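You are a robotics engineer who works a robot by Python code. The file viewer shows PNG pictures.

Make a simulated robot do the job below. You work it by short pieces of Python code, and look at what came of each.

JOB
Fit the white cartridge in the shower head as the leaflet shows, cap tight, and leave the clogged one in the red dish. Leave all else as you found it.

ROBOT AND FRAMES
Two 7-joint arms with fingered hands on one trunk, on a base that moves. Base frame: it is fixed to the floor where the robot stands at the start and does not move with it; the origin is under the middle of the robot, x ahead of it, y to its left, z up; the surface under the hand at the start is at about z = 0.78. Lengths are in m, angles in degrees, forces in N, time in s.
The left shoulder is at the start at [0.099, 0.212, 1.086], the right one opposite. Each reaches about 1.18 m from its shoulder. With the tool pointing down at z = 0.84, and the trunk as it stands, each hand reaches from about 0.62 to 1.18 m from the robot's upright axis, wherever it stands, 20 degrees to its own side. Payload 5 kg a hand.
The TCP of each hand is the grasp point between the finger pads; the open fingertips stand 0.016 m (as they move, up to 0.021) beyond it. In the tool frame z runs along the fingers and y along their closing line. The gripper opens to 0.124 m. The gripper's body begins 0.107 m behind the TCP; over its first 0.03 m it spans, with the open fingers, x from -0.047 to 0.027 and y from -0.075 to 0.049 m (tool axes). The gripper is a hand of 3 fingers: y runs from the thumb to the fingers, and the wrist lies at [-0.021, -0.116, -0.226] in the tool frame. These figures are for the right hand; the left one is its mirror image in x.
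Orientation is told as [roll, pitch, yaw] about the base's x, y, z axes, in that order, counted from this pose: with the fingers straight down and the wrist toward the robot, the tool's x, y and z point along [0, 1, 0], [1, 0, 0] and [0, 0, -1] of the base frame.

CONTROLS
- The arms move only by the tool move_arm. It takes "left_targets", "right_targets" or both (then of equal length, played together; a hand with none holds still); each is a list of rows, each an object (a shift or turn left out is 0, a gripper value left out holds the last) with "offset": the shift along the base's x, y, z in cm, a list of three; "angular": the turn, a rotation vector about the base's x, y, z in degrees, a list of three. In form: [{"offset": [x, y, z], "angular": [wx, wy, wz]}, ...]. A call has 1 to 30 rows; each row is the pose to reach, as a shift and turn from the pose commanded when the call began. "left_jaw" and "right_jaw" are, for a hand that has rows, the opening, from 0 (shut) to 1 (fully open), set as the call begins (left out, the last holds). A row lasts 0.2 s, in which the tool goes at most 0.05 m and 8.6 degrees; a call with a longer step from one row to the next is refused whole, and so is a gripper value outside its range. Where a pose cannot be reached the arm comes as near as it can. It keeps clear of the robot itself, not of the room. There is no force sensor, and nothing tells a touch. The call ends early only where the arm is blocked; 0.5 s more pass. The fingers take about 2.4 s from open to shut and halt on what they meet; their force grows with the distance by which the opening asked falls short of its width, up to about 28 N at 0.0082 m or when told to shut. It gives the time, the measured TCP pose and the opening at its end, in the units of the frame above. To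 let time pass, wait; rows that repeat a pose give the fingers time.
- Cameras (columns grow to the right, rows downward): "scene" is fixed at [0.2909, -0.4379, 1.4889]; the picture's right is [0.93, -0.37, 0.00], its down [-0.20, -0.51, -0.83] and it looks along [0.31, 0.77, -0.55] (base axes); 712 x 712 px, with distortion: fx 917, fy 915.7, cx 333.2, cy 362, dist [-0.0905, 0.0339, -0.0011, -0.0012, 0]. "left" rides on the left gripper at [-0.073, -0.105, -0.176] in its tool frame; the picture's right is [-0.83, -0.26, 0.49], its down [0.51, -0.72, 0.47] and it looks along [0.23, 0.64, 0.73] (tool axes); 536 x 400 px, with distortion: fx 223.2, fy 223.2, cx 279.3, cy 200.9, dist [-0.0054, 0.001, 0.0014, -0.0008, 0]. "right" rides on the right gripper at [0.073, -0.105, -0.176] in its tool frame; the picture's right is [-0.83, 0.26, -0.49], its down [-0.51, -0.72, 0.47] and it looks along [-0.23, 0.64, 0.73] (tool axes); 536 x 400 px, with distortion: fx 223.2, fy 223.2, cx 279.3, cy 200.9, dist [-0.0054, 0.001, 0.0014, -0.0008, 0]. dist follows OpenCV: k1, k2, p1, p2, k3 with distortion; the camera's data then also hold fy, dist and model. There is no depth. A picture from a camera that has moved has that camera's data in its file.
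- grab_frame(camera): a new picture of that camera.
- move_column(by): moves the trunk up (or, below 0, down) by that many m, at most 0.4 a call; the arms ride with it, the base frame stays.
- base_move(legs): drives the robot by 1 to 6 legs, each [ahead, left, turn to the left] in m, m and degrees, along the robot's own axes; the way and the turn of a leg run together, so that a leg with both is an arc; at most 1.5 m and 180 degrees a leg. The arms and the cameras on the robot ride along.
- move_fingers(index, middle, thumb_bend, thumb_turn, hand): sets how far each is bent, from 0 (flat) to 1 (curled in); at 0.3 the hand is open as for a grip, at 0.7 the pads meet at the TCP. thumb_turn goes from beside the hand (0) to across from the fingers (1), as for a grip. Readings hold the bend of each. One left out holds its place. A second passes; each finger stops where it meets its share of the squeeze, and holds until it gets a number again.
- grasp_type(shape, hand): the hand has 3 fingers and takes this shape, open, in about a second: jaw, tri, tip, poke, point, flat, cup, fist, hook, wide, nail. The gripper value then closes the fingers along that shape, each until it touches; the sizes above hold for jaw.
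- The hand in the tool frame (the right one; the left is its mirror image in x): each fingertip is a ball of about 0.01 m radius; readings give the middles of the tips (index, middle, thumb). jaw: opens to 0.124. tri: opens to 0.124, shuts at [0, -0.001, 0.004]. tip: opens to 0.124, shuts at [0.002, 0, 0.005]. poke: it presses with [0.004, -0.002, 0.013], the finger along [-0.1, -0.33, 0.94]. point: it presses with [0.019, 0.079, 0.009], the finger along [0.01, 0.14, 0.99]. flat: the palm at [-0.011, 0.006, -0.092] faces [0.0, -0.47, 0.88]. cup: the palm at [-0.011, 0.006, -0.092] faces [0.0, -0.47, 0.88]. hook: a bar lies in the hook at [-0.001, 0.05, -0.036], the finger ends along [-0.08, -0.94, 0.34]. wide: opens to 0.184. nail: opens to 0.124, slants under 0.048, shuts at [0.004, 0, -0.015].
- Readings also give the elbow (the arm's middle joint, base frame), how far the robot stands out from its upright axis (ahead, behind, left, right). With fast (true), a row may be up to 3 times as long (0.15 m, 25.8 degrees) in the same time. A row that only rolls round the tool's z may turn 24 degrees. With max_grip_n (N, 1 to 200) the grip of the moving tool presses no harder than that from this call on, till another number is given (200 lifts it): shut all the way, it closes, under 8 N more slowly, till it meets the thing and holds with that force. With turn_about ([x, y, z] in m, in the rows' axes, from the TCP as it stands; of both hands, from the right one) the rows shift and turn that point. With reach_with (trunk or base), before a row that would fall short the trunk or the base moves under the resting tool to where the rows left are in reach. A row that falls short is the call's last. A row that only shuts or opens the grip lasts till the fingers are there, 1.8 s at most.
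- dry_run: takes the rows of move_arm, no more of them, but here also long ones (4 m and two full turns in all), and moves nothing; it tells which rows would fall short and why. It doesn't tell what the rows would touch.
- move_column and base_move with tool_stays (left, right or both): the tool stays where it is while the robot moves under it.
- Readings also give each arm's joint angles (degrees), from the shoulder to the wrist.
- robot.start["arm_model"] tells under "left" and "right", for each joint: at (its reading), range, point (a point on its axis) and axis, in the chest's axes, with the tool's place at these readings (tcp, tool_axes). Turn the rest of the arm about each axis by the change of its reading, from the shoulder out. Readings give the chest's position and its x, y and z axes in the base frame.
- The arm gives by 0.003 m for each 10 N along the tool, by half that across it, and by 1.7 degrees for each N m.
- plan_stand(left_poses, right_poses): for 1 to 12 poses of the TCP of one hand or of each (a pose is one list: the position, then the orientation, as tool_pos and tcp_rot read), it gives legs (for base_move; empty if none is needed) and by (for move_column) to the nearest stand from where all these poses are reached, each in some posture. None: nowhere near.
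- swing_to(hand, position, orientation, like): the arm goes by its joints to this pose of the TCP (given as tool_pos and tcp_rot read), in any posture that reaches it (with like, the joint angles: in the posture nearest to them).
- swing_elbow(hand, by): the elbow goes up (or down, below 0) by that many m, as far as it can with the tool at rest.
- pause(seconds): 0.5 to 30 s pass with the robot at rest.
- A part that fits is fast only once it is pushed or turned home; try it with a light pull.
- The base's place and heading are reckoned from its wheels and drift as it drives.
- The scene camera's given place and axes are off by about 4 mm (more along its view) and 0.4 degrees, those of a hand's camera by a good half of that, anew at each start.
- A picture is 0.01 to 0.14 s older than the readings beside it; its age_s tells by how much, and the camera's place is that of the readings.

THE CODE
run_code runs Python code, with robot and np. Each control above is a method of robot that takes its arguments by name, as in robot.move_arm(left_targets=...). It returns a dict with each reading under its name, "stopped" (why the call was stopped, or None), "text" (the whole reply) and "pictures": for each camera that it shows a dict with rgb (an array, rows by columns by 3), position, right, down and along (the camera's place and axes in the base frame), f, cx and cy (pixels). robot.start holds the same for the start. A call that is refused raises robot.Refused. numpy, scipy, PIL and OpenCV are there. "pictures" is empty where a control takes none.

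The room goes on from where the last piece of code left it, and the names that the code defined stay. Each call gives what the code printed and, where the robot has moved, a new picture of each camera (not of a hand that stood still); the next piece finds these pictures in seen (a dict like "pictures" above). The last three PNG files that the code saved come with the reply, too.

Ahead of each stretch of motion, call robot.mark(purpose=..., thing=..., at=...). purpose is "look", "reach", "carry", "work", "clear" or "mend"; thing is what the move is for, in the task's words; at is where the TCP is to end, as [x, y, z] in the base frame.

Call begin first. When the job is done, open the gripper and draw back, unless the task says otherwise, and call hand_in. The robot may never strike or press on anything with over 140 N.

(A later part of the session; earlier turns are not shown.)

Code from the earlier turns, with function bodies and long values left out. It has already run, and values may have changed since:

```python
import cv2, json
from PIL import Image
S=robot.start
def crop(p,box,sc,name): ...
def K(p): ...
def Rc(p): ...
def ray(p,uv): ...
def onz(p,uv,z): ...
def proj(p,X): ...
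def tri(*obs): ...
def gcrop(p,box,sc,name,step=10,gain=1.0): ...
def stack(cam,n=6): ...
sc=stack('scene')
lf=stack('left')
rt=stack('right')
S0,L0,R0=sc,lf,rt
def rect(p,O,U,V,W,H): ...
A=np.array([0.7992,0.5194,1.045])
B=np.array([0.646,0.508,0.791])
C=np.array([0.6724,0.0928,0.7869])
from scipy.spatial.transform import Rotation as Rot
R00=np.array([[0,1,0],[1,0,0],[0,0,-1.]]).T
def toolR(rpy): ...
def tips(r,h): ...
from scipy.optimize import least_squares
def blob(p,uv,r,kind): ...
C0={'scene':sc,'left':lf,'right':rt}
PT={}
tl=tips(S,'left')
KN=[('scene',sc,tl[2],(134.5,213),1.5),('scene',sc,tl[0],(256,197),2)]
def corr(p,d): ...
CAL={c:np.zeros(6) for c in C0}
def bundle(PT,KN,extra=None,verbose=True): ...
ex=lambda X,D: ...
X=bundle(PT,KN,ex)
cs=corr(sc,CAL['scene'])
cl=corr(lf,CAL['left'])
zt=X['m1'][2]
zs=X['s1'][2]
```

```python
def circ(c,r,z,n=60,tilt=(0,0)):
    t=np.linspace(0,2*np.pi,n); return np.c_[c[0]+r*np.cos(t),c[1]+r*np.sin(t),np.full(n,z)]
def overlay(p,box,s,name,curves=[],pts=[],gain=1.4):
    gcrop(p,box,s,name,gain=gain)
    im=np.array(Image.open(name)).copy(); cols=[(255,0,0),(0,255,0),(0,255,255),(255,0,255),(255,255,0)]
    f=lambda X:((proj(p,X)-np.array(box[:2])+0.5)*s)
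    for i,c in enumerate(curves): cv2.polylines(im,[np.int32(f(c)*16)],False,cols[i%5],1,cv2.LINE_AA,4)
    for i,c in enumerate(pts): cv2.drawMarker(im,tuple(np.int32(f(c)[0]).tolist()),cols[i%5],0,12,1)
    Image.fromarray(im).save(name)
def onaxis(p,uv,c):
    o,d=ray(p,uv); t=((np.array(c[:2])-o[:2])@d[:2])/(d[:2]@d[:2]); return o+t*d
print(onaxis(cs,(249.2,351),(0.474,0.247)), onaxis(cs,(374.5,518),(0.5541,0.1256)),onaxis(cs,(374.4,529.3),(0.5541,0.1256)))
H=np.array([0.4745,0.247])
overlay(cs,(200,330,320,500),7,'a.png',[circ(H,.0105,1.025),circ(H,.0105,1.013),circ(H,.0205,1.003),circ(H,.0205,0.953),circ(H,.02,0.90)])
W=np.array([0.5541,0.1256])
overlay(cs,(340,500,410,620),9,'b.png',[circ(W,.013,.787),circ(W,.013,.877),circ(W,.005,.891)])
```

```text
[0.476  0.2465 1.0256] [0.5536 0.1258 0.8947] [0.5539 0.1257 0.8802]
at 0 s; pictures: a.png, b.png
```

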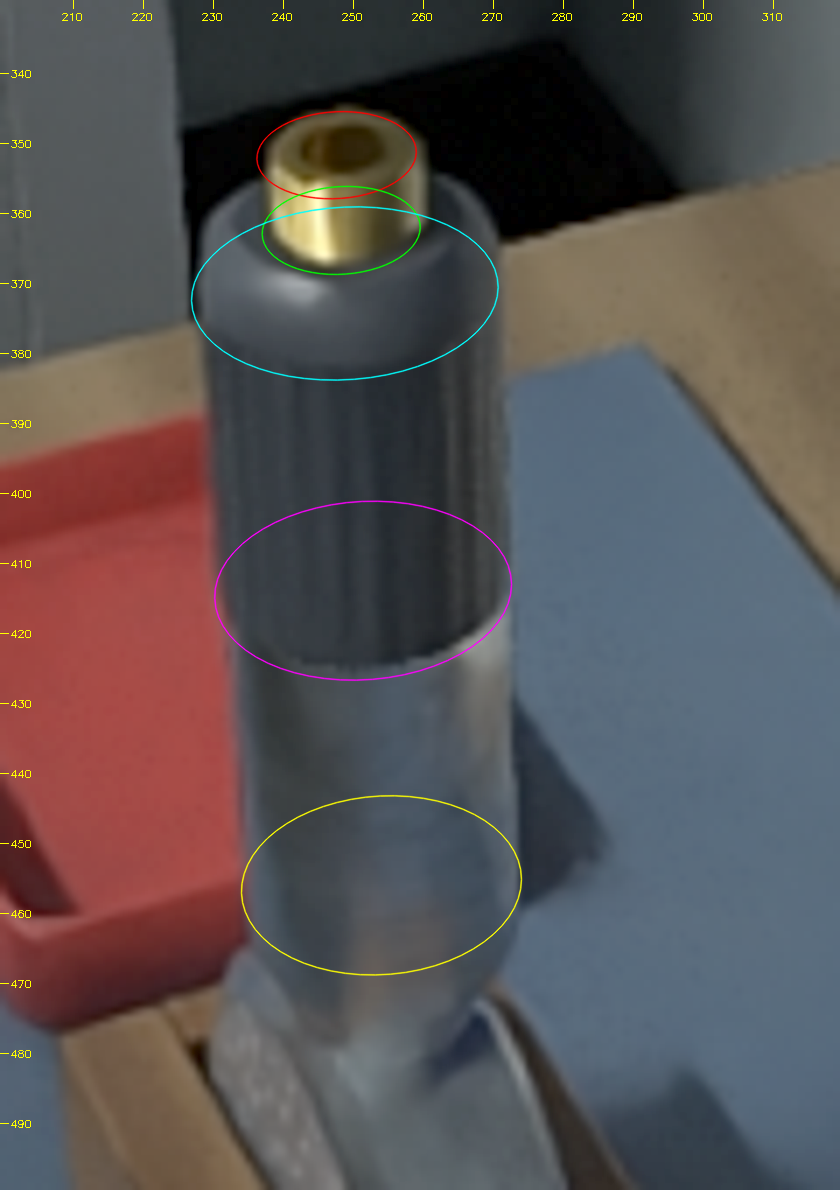

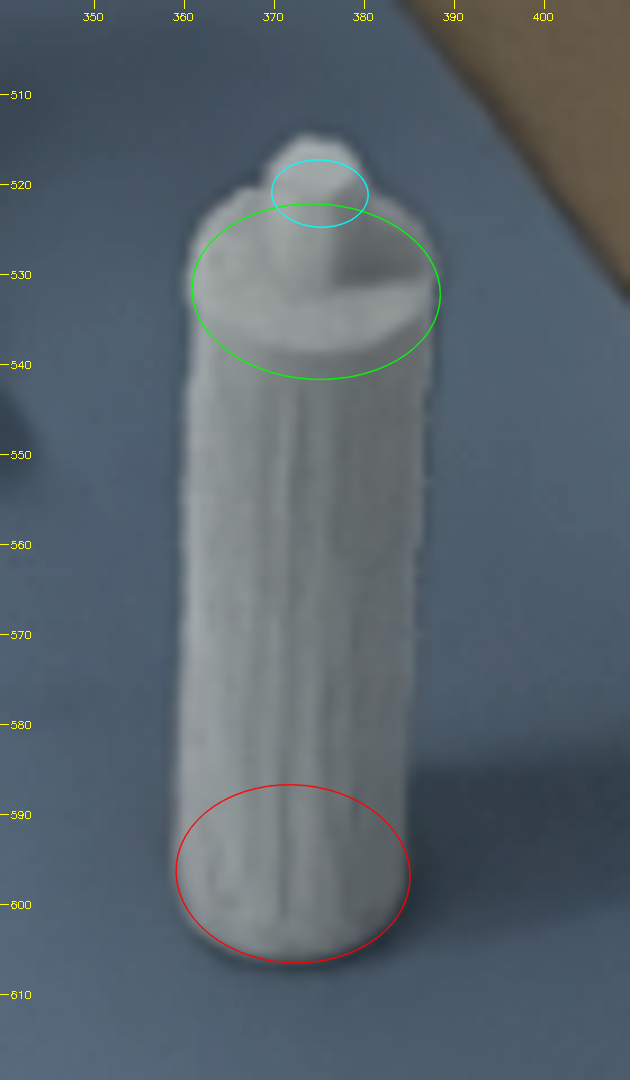

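```python
H=np.array([0.4755,0.2465])
AM=S['arm_model']
def fk(h,q):
    m=AM[h]; R=np.eye(3); t=np.zeros(3); pts=[]
    for i in range(7):
        a=np.array(m['axis'][i]); a=a/np.linalg.norm(a); p=np.array(m['point'][i])
        pts.append(R@p+t)
        Ri=Rot.from_rotvec(a*np.radians(q[i]-m['at'][i])).as_matrix()
        t=R@(p-Ri@p)+t; R=R@Ri
    return R@np.array(m['tcp'])+t, R@np.array(m['tool_axes']).T, np.array(pts)
def chest(r): return np.array(r['chest position']),np.array(r['chest axes']).T
def ik(h,p,R,ch,q0,w=0.0005):
    cp,cR=ch; pl=cR.T@(np.array(p)-cp); Rl=cR.T@R; rg=np.array(AM[h]['range'])
    q0=np.clip(q0,rg[:,0]+.5,rg[:,1]-.5)
    def f(q):
        a,B,_=fk(h,q); return np.r_[(a-pl)*10,Rot.from_matrix(B@Rl.T).as_rotvec()*2,w*np.radians(q-q0)]
    s=least_squares(f,q0,bounds=(rg[:,0],rg[:,1]),max_nfev=60,x_scale=30)
    e=f(s.x); return s.x,np.linalg.norm(e[:3])/10+np.linalg.norm(e[3:6])/20, fk(h,s.x)[2]@cR.T+cp
print(S['chest axes'], chest(S)[1]@np.array(AM['left']['tcp'])+chest(S)[0])
for h in ('left','right'):
  for yaws in ([-90,-45,0],[-135,-90,-45,0],[-90,-45,0,45],[-45,0,45,90],[0,45,90,135]):
    ps=[[H[0],H[1],z,0,0,y] for y in yaws for z in (0.99,1.08)]
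    r=robot.plan_stand(**{h+'_poses':ps}); print(h,yaws,r['text'][:300].replace('\n',' | '))
```

```text
[[0.8074, 0.0, -0.59], [0.0, 1.0, 0.0], [0.59, 0.0, 0.8074]] [0.4987 0.5319 1.054 ]
left [-90, -45, 0] legs: [[-0.075, 0.0, 0.0]] | by: 0.0
left [-135, -90, -45, 0] legs: [[-0.075, 0.0, 0.0]] | by: 0.0
left [-90, -45, 0, 45] legs: [[-0.075, 0.0, 0.0]] | by: 0.0
left [-45, 0, 45, 90] legs: [[-0.075, 0.0, 0.0]] | by: 0.0
left [0, 45, 90, 135] legs: [[-0.075, 0.0, 0.0]] | by: 0.0
right [-90, -45, 0] legs: [] | by: 0.0
right [-135, -90, -45, 0] legs: [] | by: 0.0
right [-90, -45, 0, 45] legs: [] | by: 0.0
right [-45, 0, 45, 90] legs: [] | by: 0.0
right [0, 45, 90, 135] legs: [] | by: 0.0
at 0 s; pictures: scene
```

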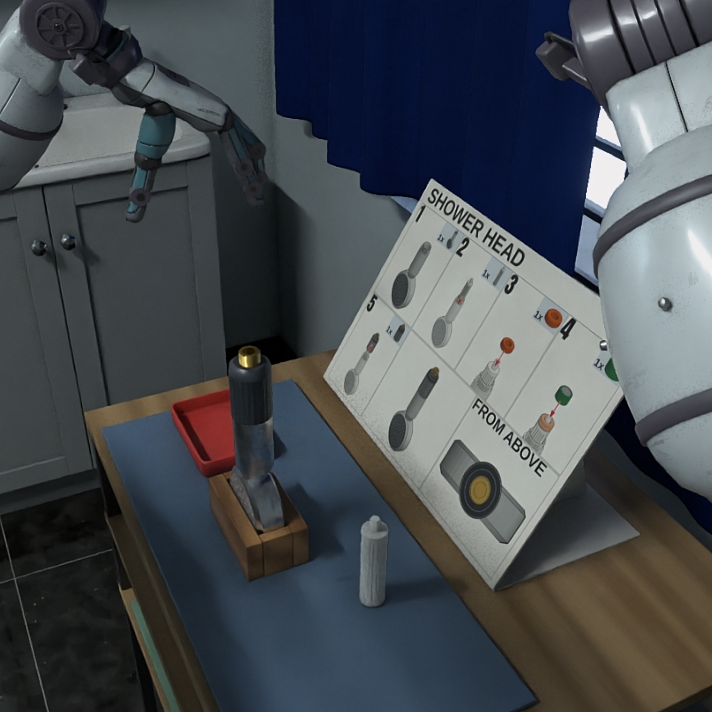

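```python
def Rz(a): return Rot.from_euler('z',a,degrees=True).as_matrix()
def Rdown(yaw): return Rz(yaw)@R00
def Rside(psi,pitch=0):  # right hand: z along heading psi (pitched down), x up
    c,s=np.cos(np.radians(psi)),np.sin(np.radians(psi)); cp,sp=np.cos(np.radians(pitch)),np.sin(np.radians(pitch))
    z=np.array([c*cp,s*cp,-sp]); y=np.array([s,-c,0]); return np.array([np.cross(y,z),y,z]).T
def ikm(h,p,R,ch,q0):
    # keep joints mid-range
    cp,cR=ch; pl=cR.T@(np.array(p)-cp); Rl=cR.T@R; rg=np.array(AM[h]['range']); mid=rg.mean(1); hw=(rg[:,1]-rg[:,0])/2
    q0=np.clip(q0,rg[:,0]+.5,rg[:,1]-.5)
    def f(q):
        a,B,_=fk(h,q); return np.r_[(a-pl)*10,Rot.from_matrix(B@Rl.T).as_rotvec()*2,0.02*((q-mid)/hw)**3]
    s=least_squares(f,q0,bounds=(rg[:,0],rg[:,1]),max_nfev=40,x_scale=30)
    e=f(s.x); q=s.x; return q,np.linalg.norm(e[:3])/10+np.linalg.norm(e[3:6])/20,np.min(np.minimum(q-rg[:,0],rg[:,1]-q)), fk(h,q)[2]@cR.T+cp
cp0,cR0=chest(S)
qL=np.array(S['left_joint angles']); qR=np.array(S['right_joint angles'])
import time;t0=time.time()
for dx,dy,dz in [(0,0,0),(0,0,.15),(0,0,.28),(-.15,0,0),(-.15,0,.15),(-.15,.15,.15),(-.15,.15,.28),(-.25,.2,.15)]:
    ch=(cp0+[dx,dy,dz],cR0); out=[]
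    for seq in ([-45,-75,-105,-135,-165],[-15,15,45,75]):
        q=qL
        for y in seq:
            q,e,m,_=ikm('left',[*H,0.99],Rdown(y),ch,q); out.append((y,int(m) if e<.002 else -1))
    o2=[]
    for p,y in [([.49,.42,.87],-45),([.554,.1256,.87],-45),([.56,.33,.80],-45),([*H,1.1],-45)]:
        q,e,m,_=ikm('left',p,Rdown(y),ch,qL); o2.append(int(m) if e<.002 else -1)
    o3=[]
    for psi in (60,75,90,105):
        q,e,m,pts=ikm('right',[*H,0.922],Rside(psi),ch,[30,30,-50,110,0,0,0]); o3.append(int(m) if e<.002 else -1)
    print((dx,dy,dz),sorted(out),o2,o3)
print(time.time()-t0)
print('cabinet',onz(cs,(50,497),0),onz(cs,(280,340),0))
```

```text
(0, 0, 0) [(-165, 19), (-135, 20), (-105, 15), (-75, 8), (-45, 0), (-15, -1), (15, -1), (45, -1), (75, 0)] [12, 4, 13, 7] [7, 4, 5, 10]
(0, 0, 0.15) [(-165, 16), (-135, 18), (-105, 13), (-75, 5), (-45, -1), (-15, -1), (15, -1), (45, -1), (75, -1)] [15, 8, 20, -1] [19, 17, 18, 22]
(0, 0, 0.28) [(-165, 23), (-135, 21), (-105, 16), (-75, 9), (-45, 2), (-15, -1), (15, -1), (45, -1), (75, 1)] [23, 16, 30, -1] [32, 25, 33, 36]
(-0.15, 0, 0) [(-165, 12), (-135, 21), (-105, 25), (-75, 28), (-45, 19), (-15, 12), (15, 10), (45, 13), (75, 8)] [30, 19, 34, 25] [18, 18, 21, 28]
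(-0.15, 0, 0.15) [(-165, 12), (-135, 22), (-105, 34), (-75, 26), (-45, 17), (-15, 10), (15, 7), (45, 10), (75, 6)] [33, 29, 39, 18] [16, 27, 32, 38]
(-0.15, 0.15, 0.15) [(-165, 17), (-135, 28), (-105, 32), (-75, 23), (-45, 14), (-15, 9), (15, 10), (45, 12), (75, 9)] [23, 31, 33, 15] [19, 21, 26, 33]
(-0.15, 0.15, 0.28) [(-165, 22), (-135, 33), (-105, 35), (-75, 26), (-45, 18), (-15, 13), (15, 13), (45, 12), (75, 5)] [30, 39, 43, 14] [24, 35, 40, 47]
(-0.25, 0.2, 0.15) [(-165, 13), (-135, 24), (-105, 37), (-75, 39), (-45, 30), (-15, 7), (15, 1), (45, -1), (75, -1)] [36, 48, 49, 10] [27, 31, 38, 42]
16.49144697189331
cabinet [0.252  1.3235 0.    ] [0.9927 1.7879 0.    ]
at 0 s; pictures: none, as the robot has not moved
```

```python
t0=time.time()
def ev(dx,dy,dz):
    ch=(cp0+[dx,dy,dz],cR0); out=[]
    for seq in ([-45,-90,-130,-160],[-10,25,60]):
        q=qL
        for y in seq:
            q,e,m,pts=ikm('left',[*H,0.99],Rdown(y),ch,q); out.append((y,int(m) if e<.002 else -1))
    o2=[]
    for p,y in [([.49,.42,.87],-45),([.554,.1256,.87],-45),([.56,.33,.80],-45),([*H,1.09],-45)]:
        q,e,m,_=ikm('left',p,Rdown(y),ch,qL); o2.append(int(m) if e<.002 else -1)
    q,e,m,pts=ikm('right',[*H,0.922],Rside(60),ch,[30,30,-50,110,0,0,0])
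    print((dx,dy,dz),sorted(out),o2,int(m),q.round(),pts[3].round(2),pts[5].round(2))
for a in [(-.2,0,0),(-.2,0,.15),(-.2,0,.28),(-.2,.1,.15),(-.2,.1,.28),(-.25,0,.15),(-.25,.1,.28),(-.15,0,.28),(-.2,.2,.28)]: ev(*a)
print(time.time()-t0)
r=robot.dry_run(left_targets=[{'offset':[-2.5,-28.5,4],'angular':[0,0,-90]},{'offset':[-2.5,-28.5,-6],'angular':[0,0,-90]},{'offset':[-2.5,-28.5,-6],'angular':[0,0,0]}]); print(r['text'])
```

```text
(-0.2, 0, 0) [(-160, 10), (-130, 18), (-90, 28), (-45, 26), (-10, 18), (25, 17), (60, 10)] [37, 34, 41, 27] 23 [ 54.   1. -49. 121. -30. -52. 125.] [ 0.07 -0.19  0.64] [0.26 0.11 0.9 ]
(-0.2, 0, 0.15) [(-160, 11), (-130, 22), (-90, 38), (-45, 24), (-10, 16), (25, 15), (60, 9)] [39, 36, 47, 25] 18 [ 37.  -4. -40. 110. -39. -28. 123.] [-0.06 -0.16  0.76] [0.26 0.11 0.9 ]
(-0.2, 0, 0.28) [(-160, 18), (-130, 28), (-90, 41), (-45, 27), (-10, 19), (25, 18), (60, 12)] [47, 44, 57, 24] 26 [ 41.   4. -48.  95. 108.  26. -13.] [-0.04 -0.22  0.89] [0.26 0.11 0.9 ]
(-0.2, 0.1, 0.15) [(-160, 15), (-130, 26), (-90, 36), (-45, 22), (-10, 15), (25, 10), (60, 1)] [32, 37, 42, 22] 26 [ 34.   3. -32. 117. -23. -26. 112.] [-0.09 -0.12  0.76] [0.26 0.11 0.9 ]
(-0.2, 0.1, 0.28) [(-160, 20), (-130, 31), (-90, 39), (-45, 25), (-10, 19), (25, 17), (60, 12)] [40, 45, 52, 22] 19 [ 27.  -3. -25. 103. -10.  -6.  93.] [-0.14 -0.07  0.89] [0.26 0.11 0.9 ]
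(-0.25, 0, 0.15) [(-160, 9), (-130, 20), (-90, 37), (-45, 32), (-10, 23), (25, 18), (60, 9)] [47, 45, 55, 28] 20 [ 44.  -3. -40. 104. -38. -28. 127.] [-0.06 -0.17  0.77] [0.26 0.11 0.9 ]
(-0.25, 0.1, 0.28) [(-160, 18), (-130, 28), (-90, 46), (-45, 32), (-10, 26), (25, 24), (60, 14)] [47, 53, 61, 30] 19 [ 33.  -3. -24.  98.  -9.  -6.  94.] [-0.14 -0.07  0.89] [0.26 0.11 0.9 ]
(-0.15, 0, 0.28) [(-160, 20), (-130, 30), (-90, 34), (-45, 20), (-10, 13), (25, 11), (60, 10)] [40, 36, 49, 17] 27 [ 36.   5. -49. 100. 106.  27. -14.] [-0.03 -0.22  0.89] [0.26 0.11 0.9 ]
(-0.2, 0.2, 0.28) [(-160, 22), (-130, 33), (-90, 39), (-45, 25), (-10, 21), (25, 19), (60, 13)] [35, 48, 50, 22] 29 [ 26.   7. -21. 107.  13.  -6.  80.] [-0.15 -0.06  0.89] [0.26 0.11 0.9 ]
15.15029239654541
left hand would fall short: row 3 (row 3: joint 4 at its end (1 is at the shoulder); short by 0.002 m and 41.0 degrees; the last pose is in reach with the trunk moved by -0.15 m; with reach_with the robot looks for a place from which the rows are in reach)
left fingertips at the last pose, as now bent (base frame): [[0.545, 0.238, 0.989], [0.545, 0.263, 0.988], [0.402, 0.247, 0.991]]
at 0 s; pictures: scene
```

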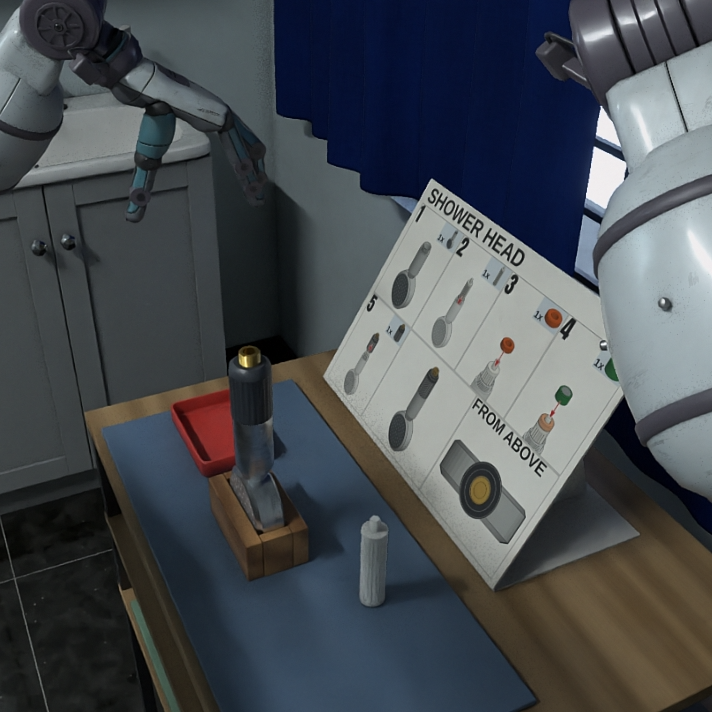

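```python
LAST={}
def show(r,keys=None):
    global LAST; LAST=r
    ks=keys or ['stopped','time','left_tool_pos','left_tcp_rot','left_finger_gap','left_joint angles','right_tool_pos','right_tcp_rot','right_finger_gap','right_joint angles']
    print({k:r.get(k) for k in ks})
robot.mark(purpose='reach',thing='shower head',at=[0.4755,0.2465,0.922])
r=robot.move_column(by=0.2,tool_stays='both'); LAST=r; print(r['text'])
```

```text
time: 3.6
left_tool_pos: [0.4988, 0.5326, 1.0535]
left_tcp_rot: [0.0, 0.0, 0.0]
left_finger_gap: 0.1236
left_shape: jaw
left_bend: [0.3, 0.3, 0.3, 0.97]
left_fingertips: [[-0.009, 0.0712, 0.0041], [0.0157, 0.071, 0.005], [0.0002, -0.0724, 0.0019]]
left_joint angles: [13.5, 51.5, 38.5, 127.9, 61.1, -94.3, 10.1]
left_elbow: [0.0394, 0.5999, 1.0002]
right_tool_pos: [0.76, -0.0126, 1.1378]
right_tcp_rot: [0.1, 0.1, 0.0]
right_finger_gap: 0.1236
right_shape: jaw
right_bend: [0.3, 0.3, 0.3, 0.97]
right_fingertips: [[0.0093, 0.0711, 0.0043], [-0.0168, 0.072, 0.0055], [0.0003, -0.0727, 0.0016]]
right_joint angles: [97.7, 27.8, -60.1, 105.5, 46.2, -99.8, 61.2]
right_elbow: [0.487, -0.4063, 1.1788]
trunk travel left (down, up): [-0.475, 0.088]
robot x, y, heading: [0.0033, -0.0021, -0.2]
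stands out: [0.855, 0.26, 0.687, 0.495]
chest position: [0.043, 0.0005, 1.2892]
chest axes: [[0.9185, 0.0, -0.3954], [0.0, 1.0, 0.0], [0.3954, 0.0, 0.9185]]
at 4 s; pictures: scene
```

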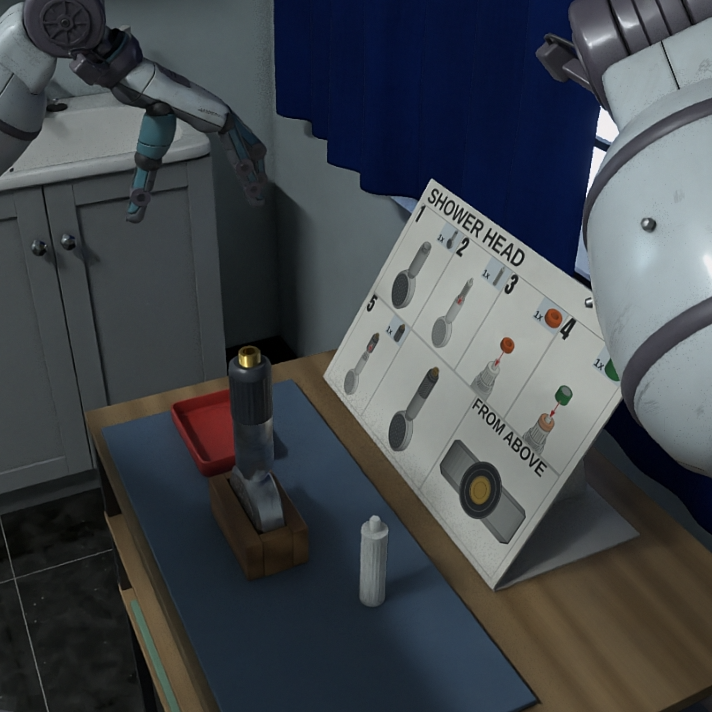

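```python
cp0,cR0=chest(r); qL=np.array(r['left_joint angles']); qR=np.array(r['right_joint angles'])
for a in [(-.1,0,0),(-.15,0,0),(-.2,0,0),(-.15,.1,0),(-.2,.1,0),(-.18,.05,0)]: ev(*a)
```

```text
(-0.1, 0, 0) [(-160, 17), (-130, 27), (-90, 29), (-45, 16), (-10, 8), (25, 7), (60, 10)] [33, 29, 40, 15] 14 [ 11.  -9. -36. 111. -40. -17. 114.] [-0.11 -0.12  0.82] [0.26 0.11 0.9 ]
(-0.15, 0, 0) [(-160, 15), (-130, 25), (-90, 37), (-45, 23), (-10, 15), (25, 13), (60, 12)] [40, 36, 48, 22] 17 [ 20.  -5. -38. 106. -44. -21. 126.] [-0.09 -0.15  0.81] [0.26 0.11 0.9 ]
(-0.2, 0, 0) [(-160, 13), (-130, 23), (-90, 39), (-45, 30), (-10, 22), (25, 21), (60, 14)] [47, 45, 53, 30] 17 [ 26.  -5. -37. 101. -42. -21. 127.] [-0.09 -0.15  0.81] [0.26 0.11 0.9 ]
(-0.15, 0.1, 0) [(-160, 19), (-130, 29), (-90, 34), (-45, 20), (-10, 14), (25, 15), (60, 14)] [33, 37, 43, 20] 24 [ 17.   1. -30. 114. -23. -19. 110.] [-0.11 -0.1   0.8 ] [0.26 0.11 0.9 ]
(-0.2, 0.1, 0) [(-160, 16), (-130, 27), (-90, 42), (-45, 28), (-10, 21), (25, 22), (60, 15)] [40, 46, 51, 27] 24 [ 22.   1. -29. 109. -20. -19. 110.] [-0.11 -0.1   0.8 ] [0.26 0.11 0.9 ]
(-0.18, 0.05, 0) [(-160, 16), (-130, 26), (-90, 40), (-45, 26), (-10, 18), (25, 18), (60, 14)] [40, 41, 50, 25] 20 [ 22.  -2. -33. 108. -32. -20. 118.] [-0.1  -0.12  0.8 ] [0.26 0.11 0.9 ]
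at 4 s; pictures: none, as the robot has not moved
```

```python
robot.mark(purpose='reach',thing='shower head',at=[0.4755,0.2465,0.922])
r=robot.base_move(legs=[[-0.18,0.08,0]],tool_stays='left'); LAST=r; print(r['text'])
```

```text
time: 8.3
left_tool_pos: [0.4994, 0.5296, 1.0537]
left_tcp_rot: [0.0, 0.0, -0.2]
left_finger_gap: 0.1236
left_shape: jaw
left_bend: [0.3, 0.3, 0.3, 0.97]
left_fingertips: [[-0.009, 0.0712, 0.0041], [0.0157, 0.071, 0.005], [0.0002, -0.0724, 0.0019]]
left_joint angles: [47.4, 54.9, -3.1, 113.2, 51.9, -89.0, 20.5]
left_elbow: [0.0295, 0.6819, 1.0488]
right_tool_pos: [0.5809, 0.0642, 1.1374]
right_tcp_rot: [0.1, 0.0, -0.1]
right_finger_gap: 0.1236
right_shape: jaw
right_bend: [0.3, 0.3, 0.3, 0.97]
right_fingertips: [[0.0093, 0.0711, 0.0043], [-0.0168, 0.072, 0.0055], [0.0003, -0.0727, 0.0016]]
right_joint angles: [97.2, 27.9, -60.3, 105.4, 46.1, -99.5, 61.2]
right_elbow: [0.3066, -0.3317, 1.1842]
trunk travel left (down, up): [-0.475, 0.088]
robot x, y, heading: [-0.1786, 0.0829, -0.0]
stands out: [0.855, 0.26, 0.695, 0.496]
chest position: [-0.1377, 0.0795, 1.2936]
chest axes: [[0.9211, -0.0021, -0.3894], [0.0024, 1.0, 0.0004], [0.3894, -0.0013, 0.9211]]
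at 8 s; pictures: scene, right
```

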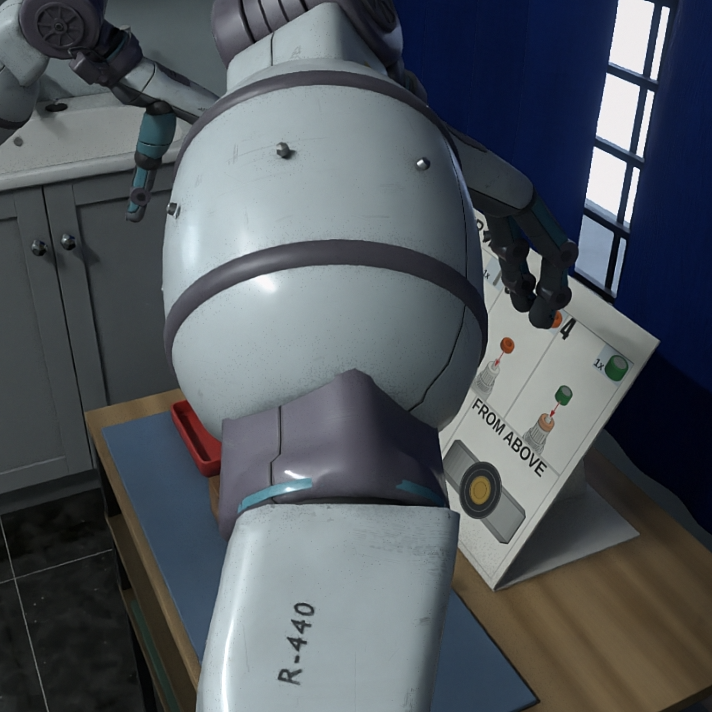

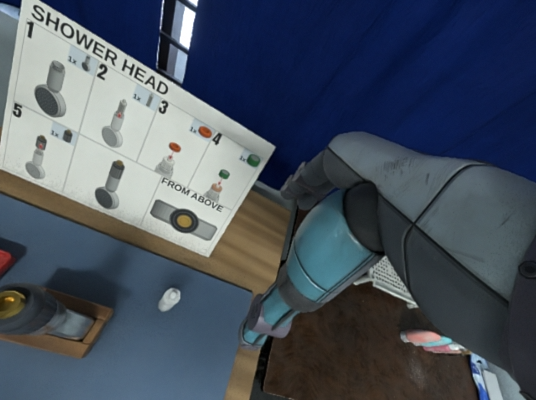

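```python
S1=stack('scene'); R1=stack('right'); L1=stack('left'); r1=LAST
gcrop(R1,(0,240,200,380),6,'a.png')
gcrop(R1,(0,0,290,270),4,'b.png',gain=1.0)
gcrop(S1,(480,220,600,340),7,'c.png',gain=1.8)
print(proj(corr(R1,CAL['right']),[[*H,1.026],[*W,.8947],X['gold'],X['or1'],X['or2'],X['gr'],X['br'],X['tl'],X['m3'],X['foot']]))
print(proj(corr(S1,CAL['scene']),tips(r1,'right')),proj(corr(S1,CAL['scene']),tips(r1,'left')))
```

```text
[[ -3.3918 297.2588]
 [169.0907 291.5003]
 [182.2782 220.2205]
 [172.53   145.9292]
 [202.7741 130.7838]
 [221.5372 173.4113]
 [206.546  256.0916]
 [ 21.3891  -9.5507]
 [251.561  292.2074]
 [233.8387 196.4239]]
[[526.3201 303.9396]
 [545.248  321.4872]
 [359.6494 343.1231]] [[256.9605 198.8409]
 [250.7154 191.7131]
 [133.6987 212.9398]]
at 8 s; pictures: a.png, b.png, c.png
```

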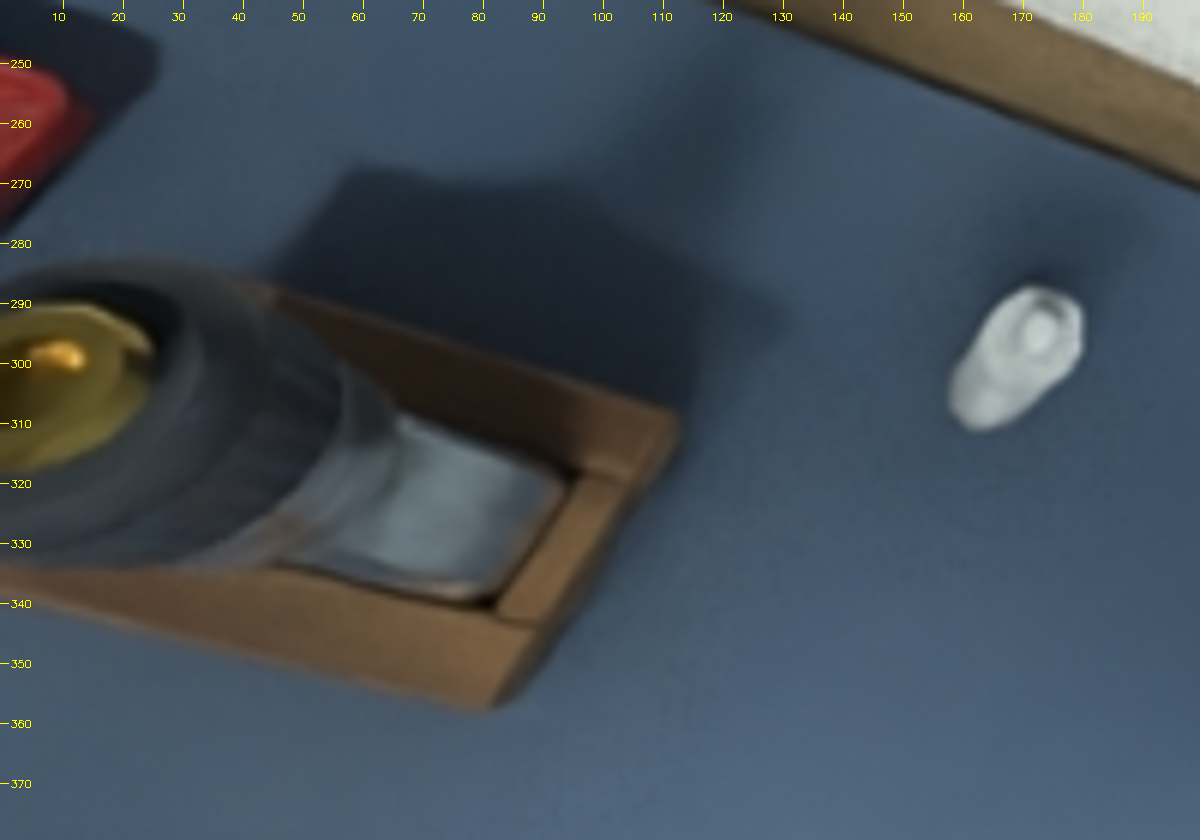

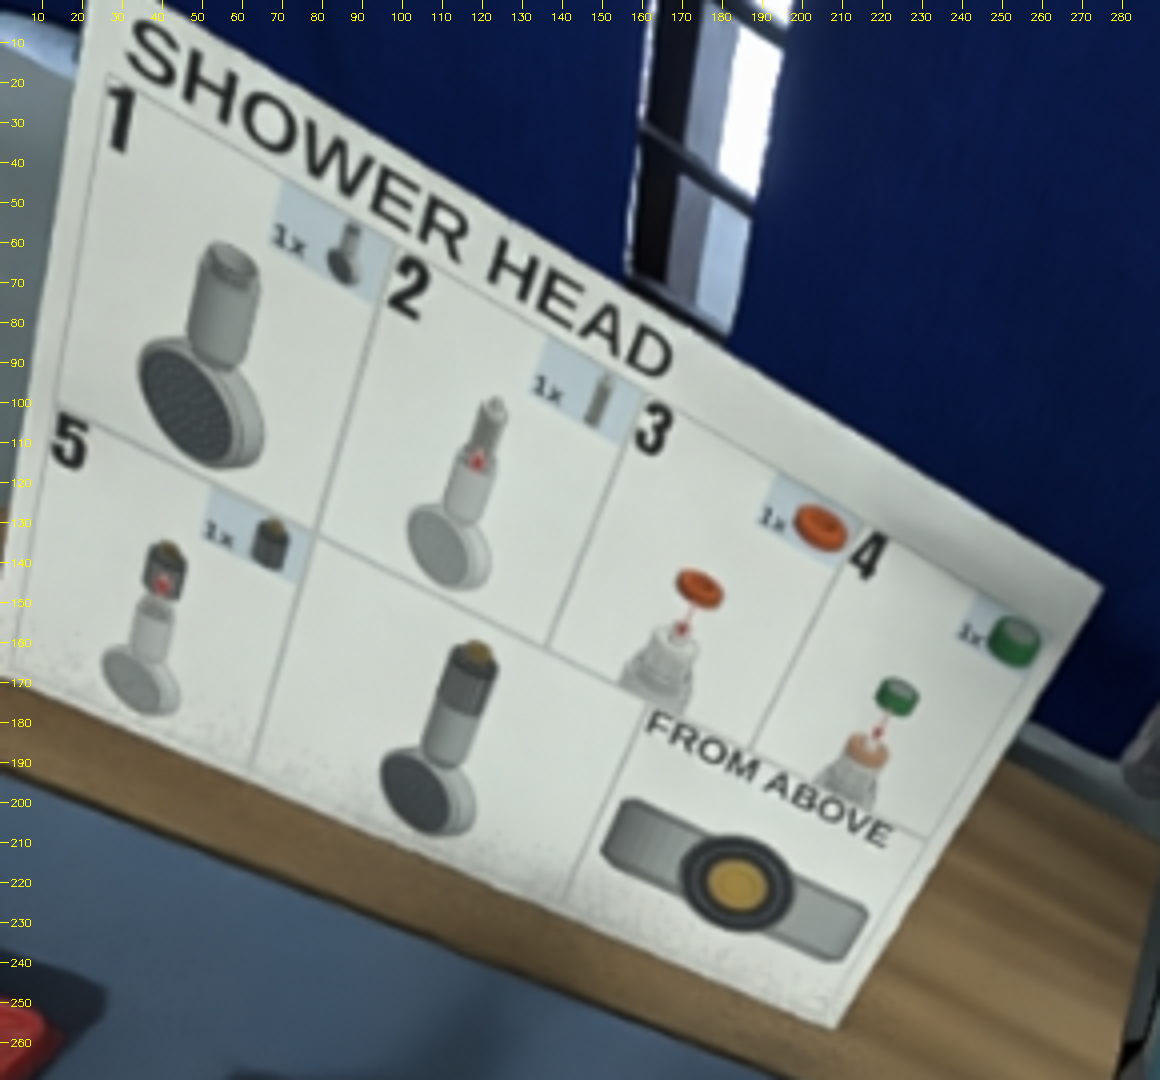

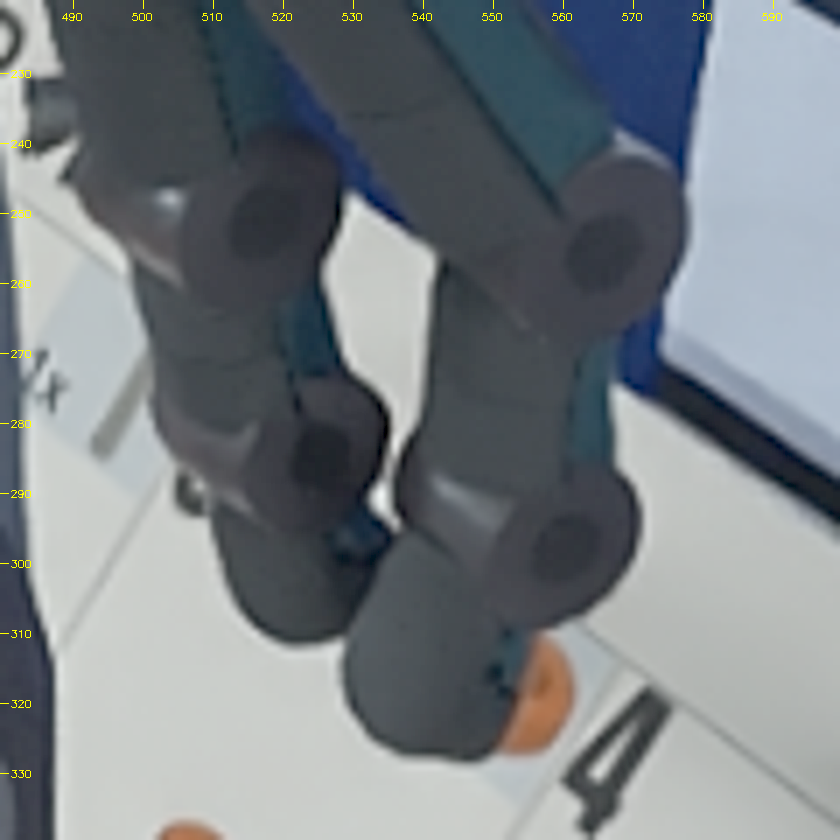

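```python
DR=np.zeros(3)
for p in (S0,L0,R0,S1): p['old']=True
def drift(p,dr):
    if not p.get('old'): return p
    q=dict(p); R=Rz(np.degrees(dr[2])); q['position']=R@np.array(p['position'])+[dr[0],dr[1],0]
    for k in ('right','down','along'): q[k]=R@np.array(p[k])
    return q
def cam(c,p,D=None,dr=None):
    if c=='scene': p=dict(p); p['old']=True
    return drift(corr(p,(D or CAL)[c]),DR if dr is None else dr)
def bundle(PT,extra=None,verbose=True):
    global DR
    names=list(PT); X0=[tri(*[(cam(o[0],o[1]),o[2]) for o in PT[n]])[0] for n in names]
    cams=['scene','left','right']
    def f(v):
        D={c:v[6*i:6*i+6] for i,c in enumerate(cams)}; dr=v[18:21]; X=v[21:].reshape(-1,3); r=list(dr/[.005,.005,.006]); cache={}
        for c in cams:
            s=1 if c=='scene' else 0.55
            r+=list(D[c]/(s*np.array([.003,.003,.005,.005,.005,.005])))
        for n,x in zip(names,X):
            for c,p,u,sg in PT[n]:
                if id(p) not in cache:
                    q=cam(c,p,D,dr); cache[id(p)]=(q['position'],Rc(q),q)
                o,R,q=cache[id(p)]; y=R@(x-o); a,b=y[0]/y[2],y[1]/y[2]; k=q['dist']; r2=a*a+b*b; g=1+k[0]*r2+k[1]*r2*r2
                uu=q['f']*(a*g+2*k[2]*a*b+k[3]*(r2+2*a*a))+q['cx']; vv=q['fy']*(b*g+k[2]*(r2+2*b*b)+2*k[3]*a*b)+q['cy']
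                r+=[(uu-u[0])/sg,(vv-u[1])/sg]
        if extra: r+=extra(dict(zip(names,X)),D)
        return np.array(r)
    v0=np.r_[np.concatenate([CAL[c] for c in cams]),DR,np.ravel(X0)]
    s=least_squares(f,v0,x_scale=0.003,loss='soft_l1',max_nfev=60)
    for i,c in enumerate(cams): CAL[c]=s.x[6*i:6*i+6]
    DR=s.x[18:21]; X=dict(zip(names,s.x[21:].reshape(-1,3)))
    if verbose:
        print(CAL,DR,s.cost)
        for n in names: print(n,X[n],[np.round(proj(cam(c,p),X[n])[0]-u,1).tolist() for c,p,u,sg in PT[n]])
    return X
KIND={'gold':'y','or1':'o','or2':'o','gr':'g'}
def addleaf(c,p,names=('gold','or1','or2','gr'),r=14):
    for n in names:
        u0=proj(cam(c,p),X[n])[0]
        if not(8<u0[0]<527 and 8<u0[1]<391): continue
        u=blob(p,u0,r,KIND[n]); print(n,np.round(u0,1),np.round(u,1))
        if np.linalg.norm(u-u0)<5: PT[n].append((c,p,u,.5))
addleaf('right',R1); addleaf('left',L1)
PT['br'].append(('right',R1,(208.3,256.6),.8))
PT['tr']=[('scene',S1,(660,341.5),1.),('right',R1,(275.7,146.6),.8),('right',R0,(187.6,189.3),.8)]
PT['s2']=[('scene',sc,(247,547),.8),('right',R1,(80.7,358.5),1.)]
PT['s3']=[('scene',sc,(307.7,527),.8),('right',R1,(112.3,308.5),1.)]
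PT['wt']=[('scene',sc,(374.5,518),.6),('right',R1,(172.8,294.5),.6)]
PT['brass']=[('scene',sc,(249.2,350.7),.6),('right',R1,(1.5,304),2.5)]
PT['m2'][0]=('scene',sc,(103.5,428),3.)
ex=lambda X,D:[(X['m1'][2]-X['m2'][2])/.001,(X['m1'][2]-X['m3'][2])/.001,(X['bl'][2]-X['br'][2])/.001,(X['s1'][2]-X['s2'][2])/.001,(X['s3'][2]-X['s2'][2])/.001]
X=bundle(PT,ex)
```

```text
gold [182.3 220.2] [184.1 221. ]
or1 [172.5 145.9] [174.5 146.9]
or2 [202.8 130.8] [204.5 131.5]
gr [221.5 173.4] [223.3 174.3]
gold [463.7 107.6] [464.9 106.9]
or1 [395.6  64.5] [397.2  63.7]
or2 [401.4  19.2] [402.9  18.6]
gr [450.7  25.7] [452.5  25.3]
{'scene': array([-0.001 ,  0.0001, -0.0032,  0.0054,  0.0006,  0.0028]), 'left': array([-0.0003, -0.0017, -0.001 , -0.0016, -0.0004,  0.0035]), 'right': array([-0.0014,  0.0005,  0.0014, -0.0003,  0.0013,  0.0015])} [-0.0004 -0.0033  0.001 ] 9.061381645171334
gold [0.6972 0.1737 0.8415] [[0.2, -0.1], [-0.0, 0.2], [0.0, 0.1], [-0.2, -0.1], [0.2, 0.0]]
or1 [0.7614 0.2532 0.9614] [[0.0, -0.1], [0.1, 0.1], [0.1, 0.1], [-0.2, -0.2], [0.1, -0.0]]
or2 [0.7902 0.2195 1.0081] [[-0.0, 0.0], [-0.2, 0.1], [-0.0, 0.0], [0.1, 0.0], [0.1, -0.1]]
gr [0.7666 0.1533 0.9599] [[-0.1, 0.2], [-0.1, 0.0], [0.0, 0.0], [-0.1, -0.1], [-0.1, -0.4]]
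tl [0.7961 0.5154 1.0445] [[0.1, -0.2], [0.2, 0.2]]
bl [0.6456 0.5056 0.7865] [[-0.1, 0.3], [-0.4, -0.1]]
br [0.6721 0.0875 0.7862] [[-0.6, 0.0], [-0.1, -0.8], [0.3, -0.4], [-0.2, 0.3]]
m1 [0.6047 0.5123 0.7881] [[0.4, 0.2], [-0.1, 1.0]]
m2 [0.3445 0.4928 0.7882] [[-4.0, 2.1], [-0.1, -0.2]]
m3 [ 0.6423 -0.0454  0.7875] [[0.0, -0.6], [0.5, 0.4]]
s1 [0.4361 0.2983 0.8406] [[-0.2, -0.2], [0.1, -0.3]]
foot [0.8609 0.1    0.7854] [[0.1, -0.0], [-0.1, 0.1]]
tr [0.8215 0.0971 1.0454] [[0.3, -0.2], [-0.2, -0.1], [-0.1, 0.3]]
s2 [0.4443 0.1838 0.841 ] [[-0.2, 0.2], [0.0, -0.6]]
s3 [0.5097 0.1885 0.8411] [[0.2, 0.1], [-0.4, 0.1]]
wt [0.551  0.1196 0.9005] [[0.1, -0.0], [-0.1, 0.1]]
brass [0.4735 0.2392 1.0306] [[-0.2, -0.0], [1.4, -1.3]]
at 8 s; pictures: none, as the robot has not moved
```

```python
from scipy.spatial.transform import Slerp
from scipy.interpolate import PchipInterpolator
H=np.array([0.4735,0.242]); ZT=0.788
def meas(h,r=None):
    r=r or LAST; return np.array(r[h+'_tool_pos']),toolR(r[h+'_tcp_rot'])
CMD={h:meas(h) for h in ('left','right')}
def path(h,wps,step=0.04,astep=8.0,n=None,ease=True):
    """wps: list of (pos,R); a flowing path through them; returns absolute poses"""
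    ps=[CMD[h][0]]+[np.array(w[0],float) for w in wps]; Rs=[CMD[h][1]]
    for w in wps: Rs.append(Rs[-1] if w[1] is None else w[1])
    d=[max(np.linalg.norm(ps[i+1]-ps[i])/(wps[i][2] if len(wps[i])>2 else step),np.degrees(Rot.from_matrix(Rs[i+1]@Rs[i].T).magnitude())/astep,1e-3) for i in range(len(wps))]
    s=np.r_[0,np.cumsum(d)]; f=PchipInterpolator(s,np.array(ps)); sl=Slerp(s,Rot.from_matrix(Rs))
    N=n or max(1,int(np.ceil(s[-1]*(1.0 if not ease else 1.06))))
    while True:
        u=np.arange(1,N+1)/N
        if ease and N>3:
            w=np.ones(N); w[0]=.6; w[-1]=.5; u=np.cumsum(w)/w.sum()
        t=np.clip(u*s[-1],0,s[-1]); P=f(t); Q=sl(t).as_matrix()
        PP=np.vstack([ps[0],P]); QQ=Rot.from_matrix(np.concatenate([[Rs[0]],Q]))
        if np.linalg.norm(np.diff(PP,axis=0),axis=1).max()<0.0495 and np.degrees((QQ[1:]*QQ[:-1].inv()).magnitude()).max()<max(8.5,astep+0.5): break
        N+=1
    return list(zip(P,Q))
def rows(h,poses):
    p0,R0_=CMD[h]
    return [{'offset':((p-p0)*100).tolist(),'angular':np.degrees(Rot.from_matrix(R@R0_.T).as_rotvec()).tolist()} for p,R in poses]
def pack(left,right):
    n=max(len(left or []),len(right or [])); kw={}
    for h,p in (('left',left),('right',right)):
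        if p: kw[h+'_targets']=rows(h,p+[p[-1]]*(n-len(p)))
    return kw
def dry(left=None,right=None):
    r=robot.dry_run(**pack(left,right)); print(len(left or []),len(right or []),r['text']); return r
def go(left=None,right=None,**kw):
    global LAST
    r=robot.move_arm(**pack(left,right),**kw); LAST=r
    for h,p in (('left',left),('right',right)):
        if p:
            CMD[h]=p[-1]; m=meas(h,r)
            print(h,'pos',m[0],'rot',r[h+'_tcp_rot'],'err mm',np.round((m[0]-p[-1][0])*1000,1),'deg',np.round(np.degrees(Rot.from_matrix(m[1]@p[-1][1].T).as_rotvec()),1),'gap',r[h+'_finger_gap'],'q',r[h+'_joint angles'])
    print('t',r['time'],'stopped',r['stopped'])
    if r['stopped'] or 'short' in r['text']: print(r['text'][:600])
    return r
PSI=60; u60=np.array([np.cos(np.radians(PSI)),np.sin(np.radians(PSI)),0])
RS=Rside(PSI); pre=np.array([*H,0.926])-0.075*u60
Rmid=Slerp([0,1],Rot.from_matrix([CMD['right'][1],RS]))(0.62).as_matrix()
pr=path('right',[([0.45,0.085,1.02],Rmid),(pre+[-0.012,-0.025,0.008],RS),(pre,RS)])
pl=path('left',[([0.485,0.36,1.10],Rdown(-80)),([*H,1.085],Rdown(-150))])
dry(pl,pr)
for (p,R) in pr[::2]: print(p, (p+R@np.array([0,0.08,0.01])).round(3),(p+R@np.array([0,-0.08,0.01])).round(3),(p+R@np.array([-0.021,-0.116,-0.226])).round(3))
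```

```text
20 14 every row is in reach
left fingertips at the last pose, as now bent (base frame): [[0.408, 0.214, 1.081], [0.421, 0.193, 1.08], [0.536, 0.278, 1.083]]
right fingertips at the last pose, as now bent (base frame): [[0.498, 0.145, 0.935], [0.5, 0.145, 0.91], [0.374, 0.214, 0.927]]
[0.5666 0.0644 1.1292] [0.647 0.063 1.121] [0.487 0.067 1.118] [0.446 0.029 1.351]
[0.523  0.067  1.1005] [0.603 0.062 1.097] [0.445 0.078 1.085] [ 0.384 -0.012  1.299]
[0.487  0.0724 1.0698] [0.567 0.063 1.07 ] [0.411 0.093 1.053] [ 0.329 -0.042  1.234]
[0.46   0.0802 1.0375] [0.539 0.065 1.04 ] [0.386 0.109 1.022] [ 0.284 -0.059  1.159]
[0.4424 0.0917 1.0026] [0.52  0.071 1.005] [0.372 0.129 0.991] [ 0.251 -0.059  1.076]
[0.4288 0.118  0.9625] [0.505 0.091 0.964] [0.362 0.162 0.956] [ 0.224 -0.032  0.985]
[0.4262 0.1592 0.931 ] [0.5   0.128 0.931] [0.362 0.208 0.931] [0.213 0.022 0.91 ]
at 8 s; pictures: scene
```

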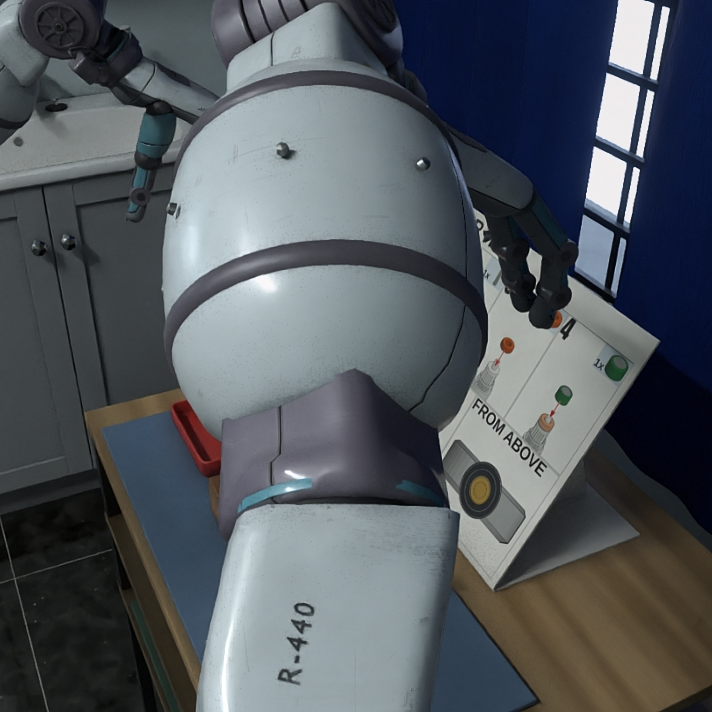

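```python
robot.mark(purpose='reach',thing='shower head handle and cap',at=[*H,1.085])
r=go(pl,pr,left_jaw=0.68,right_jaw=0.68)
print(r['text'])
```

```text
left pos [0.4744 0.2412 1.0849] rot [0.1, -0.1, -149.9] err mm [ 0.9 -0.8 -0.1] deg [-0.1  0.   0.1] gap 0.0851 q [98.1, 39.2, -64.5, 89.5, 116.8, -110.4, -91.1]
right pos [0.4343 0.1768 0.9275] rot [89.9, -0.1, -30.0] err mm [-1.7 -0.2  1.5] deg [-0.1 -0.  -0. ] gap 0.0826 q [18.9, 13.3, -34.2, 117.7, -34.2, -22.3, 131.0]
t 12.7 stopped None
time: 12.7
left_tool_pos: [0.4744, 0.2412, 1.0849]
left_tcp_rot: [0.1, -0.1, -149.9]
left_finger_gap: 0.0851
left_shape: jaw
left_bend: [0.43, 0.43, 0.43, 0.99]
left_fingertips: [[-0.008, 0.0524, 0.0051], [0.0152, 0.0527, 0.0047], [-0.0003, -0.0529, 0.0038]]
left_joint angles: [98.1, 39.2, -64.5, 89.5, 116.8, -110.4, -91.1]
left_elbow: [0.262, 0.5681, 1.1994]
right_tool_pos: [0.4343, 0.1768, 0.9275]
right_tcp_rot: [89.9, -0.1, -30.0]
right_finger_gap: 0.0826
right_shape: jaw
right_bend: [0.43, 0.43, 0.43, 0.99]
right_fingertips: [[0.0084, 0.0516, 0.0045], [-0.016, 0.0513, 0.0056], [0.0003, -0.054, 0.0038]]
right_joint angles: [18.9, 13.3, -34.2, 117.7, -34.2, -22.3, 131.0]
right_elbow: [-0.1253, -0.2271, 0.8147]
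left joints allow a turn about the tool's z of: [80.0, -250.0]
right joints allow a turn about the tool's z of: [140.0, -30.0]
trunk travel left (down, up): [-0.475, 0.088]
robot x, y, heading: [-0.1786, 0.083, -0.0]
stands out: [0.83, 0.26, 0.583, 0.385]
chest position: [-0.138, 0.08, 1.2932]
chest axes: [[0.9208, -0.0021, -0.39], [0.0023, 1.0, 0.0001], [0.39, -0.001, 0.9208]]
at 13 s; pictures: scene, right, left
```

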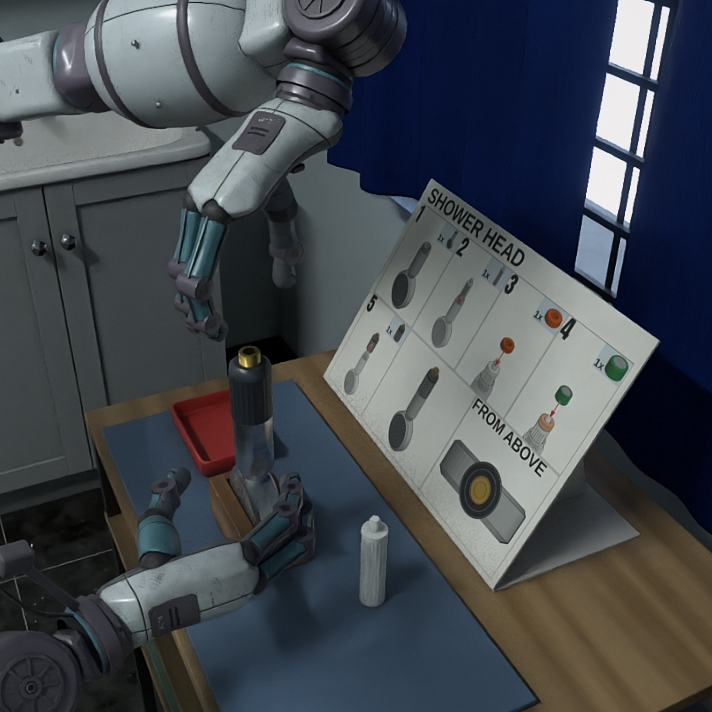

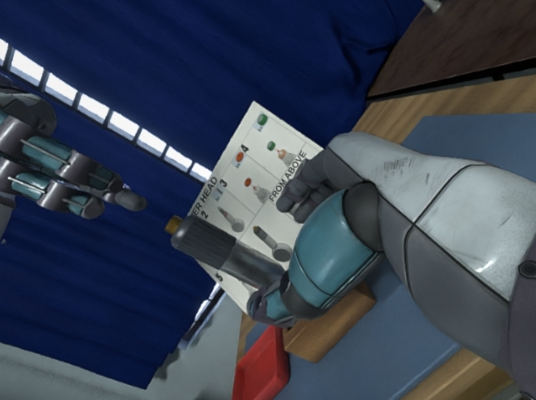

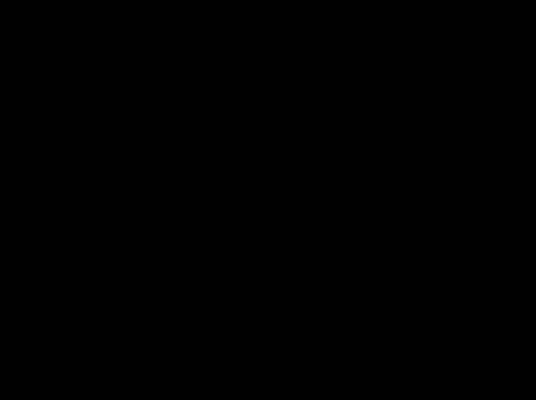

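```python
for i in range(3):
    f=robot.grab_frame(camera='left'); p=f['pictures']['left']; print(p['rgb'].mean(),p['age_s'],p['position'],f['text'][:200])
S2=stack('scene'); R2=stack('right'); L2=stack('left'); r2=LAST
Image.fromarray(L2['rgb']).resize((1072,800),Image.BICUBIC).save('a.png')
def hmodel(H,dz=0.003): return [circ(H,.0105,1.026+dz),circ(H,.020,1.005+dz),circ(H,.020,0.955+dz),circ(H,.02,0.90+dz)]
overlay(cam('right',R2),(150,130,330,330),5.5,'b.png',hmodel(H))
overlay(cam('scene',S2),(200,330,320,500),6,'c.png',hmodel(H))
```

```text
0.25690453980099504 0.072 [0.5277 0.3584 1.2597] taken
0.25983053482587065 0.072 [0.5277 0.3584 1.2597] taken
0.25833177860696516 0.072 [0.5277 0.3584 1.2597] taken
at 13 s; pictures: a.png, b.png, c.png
```

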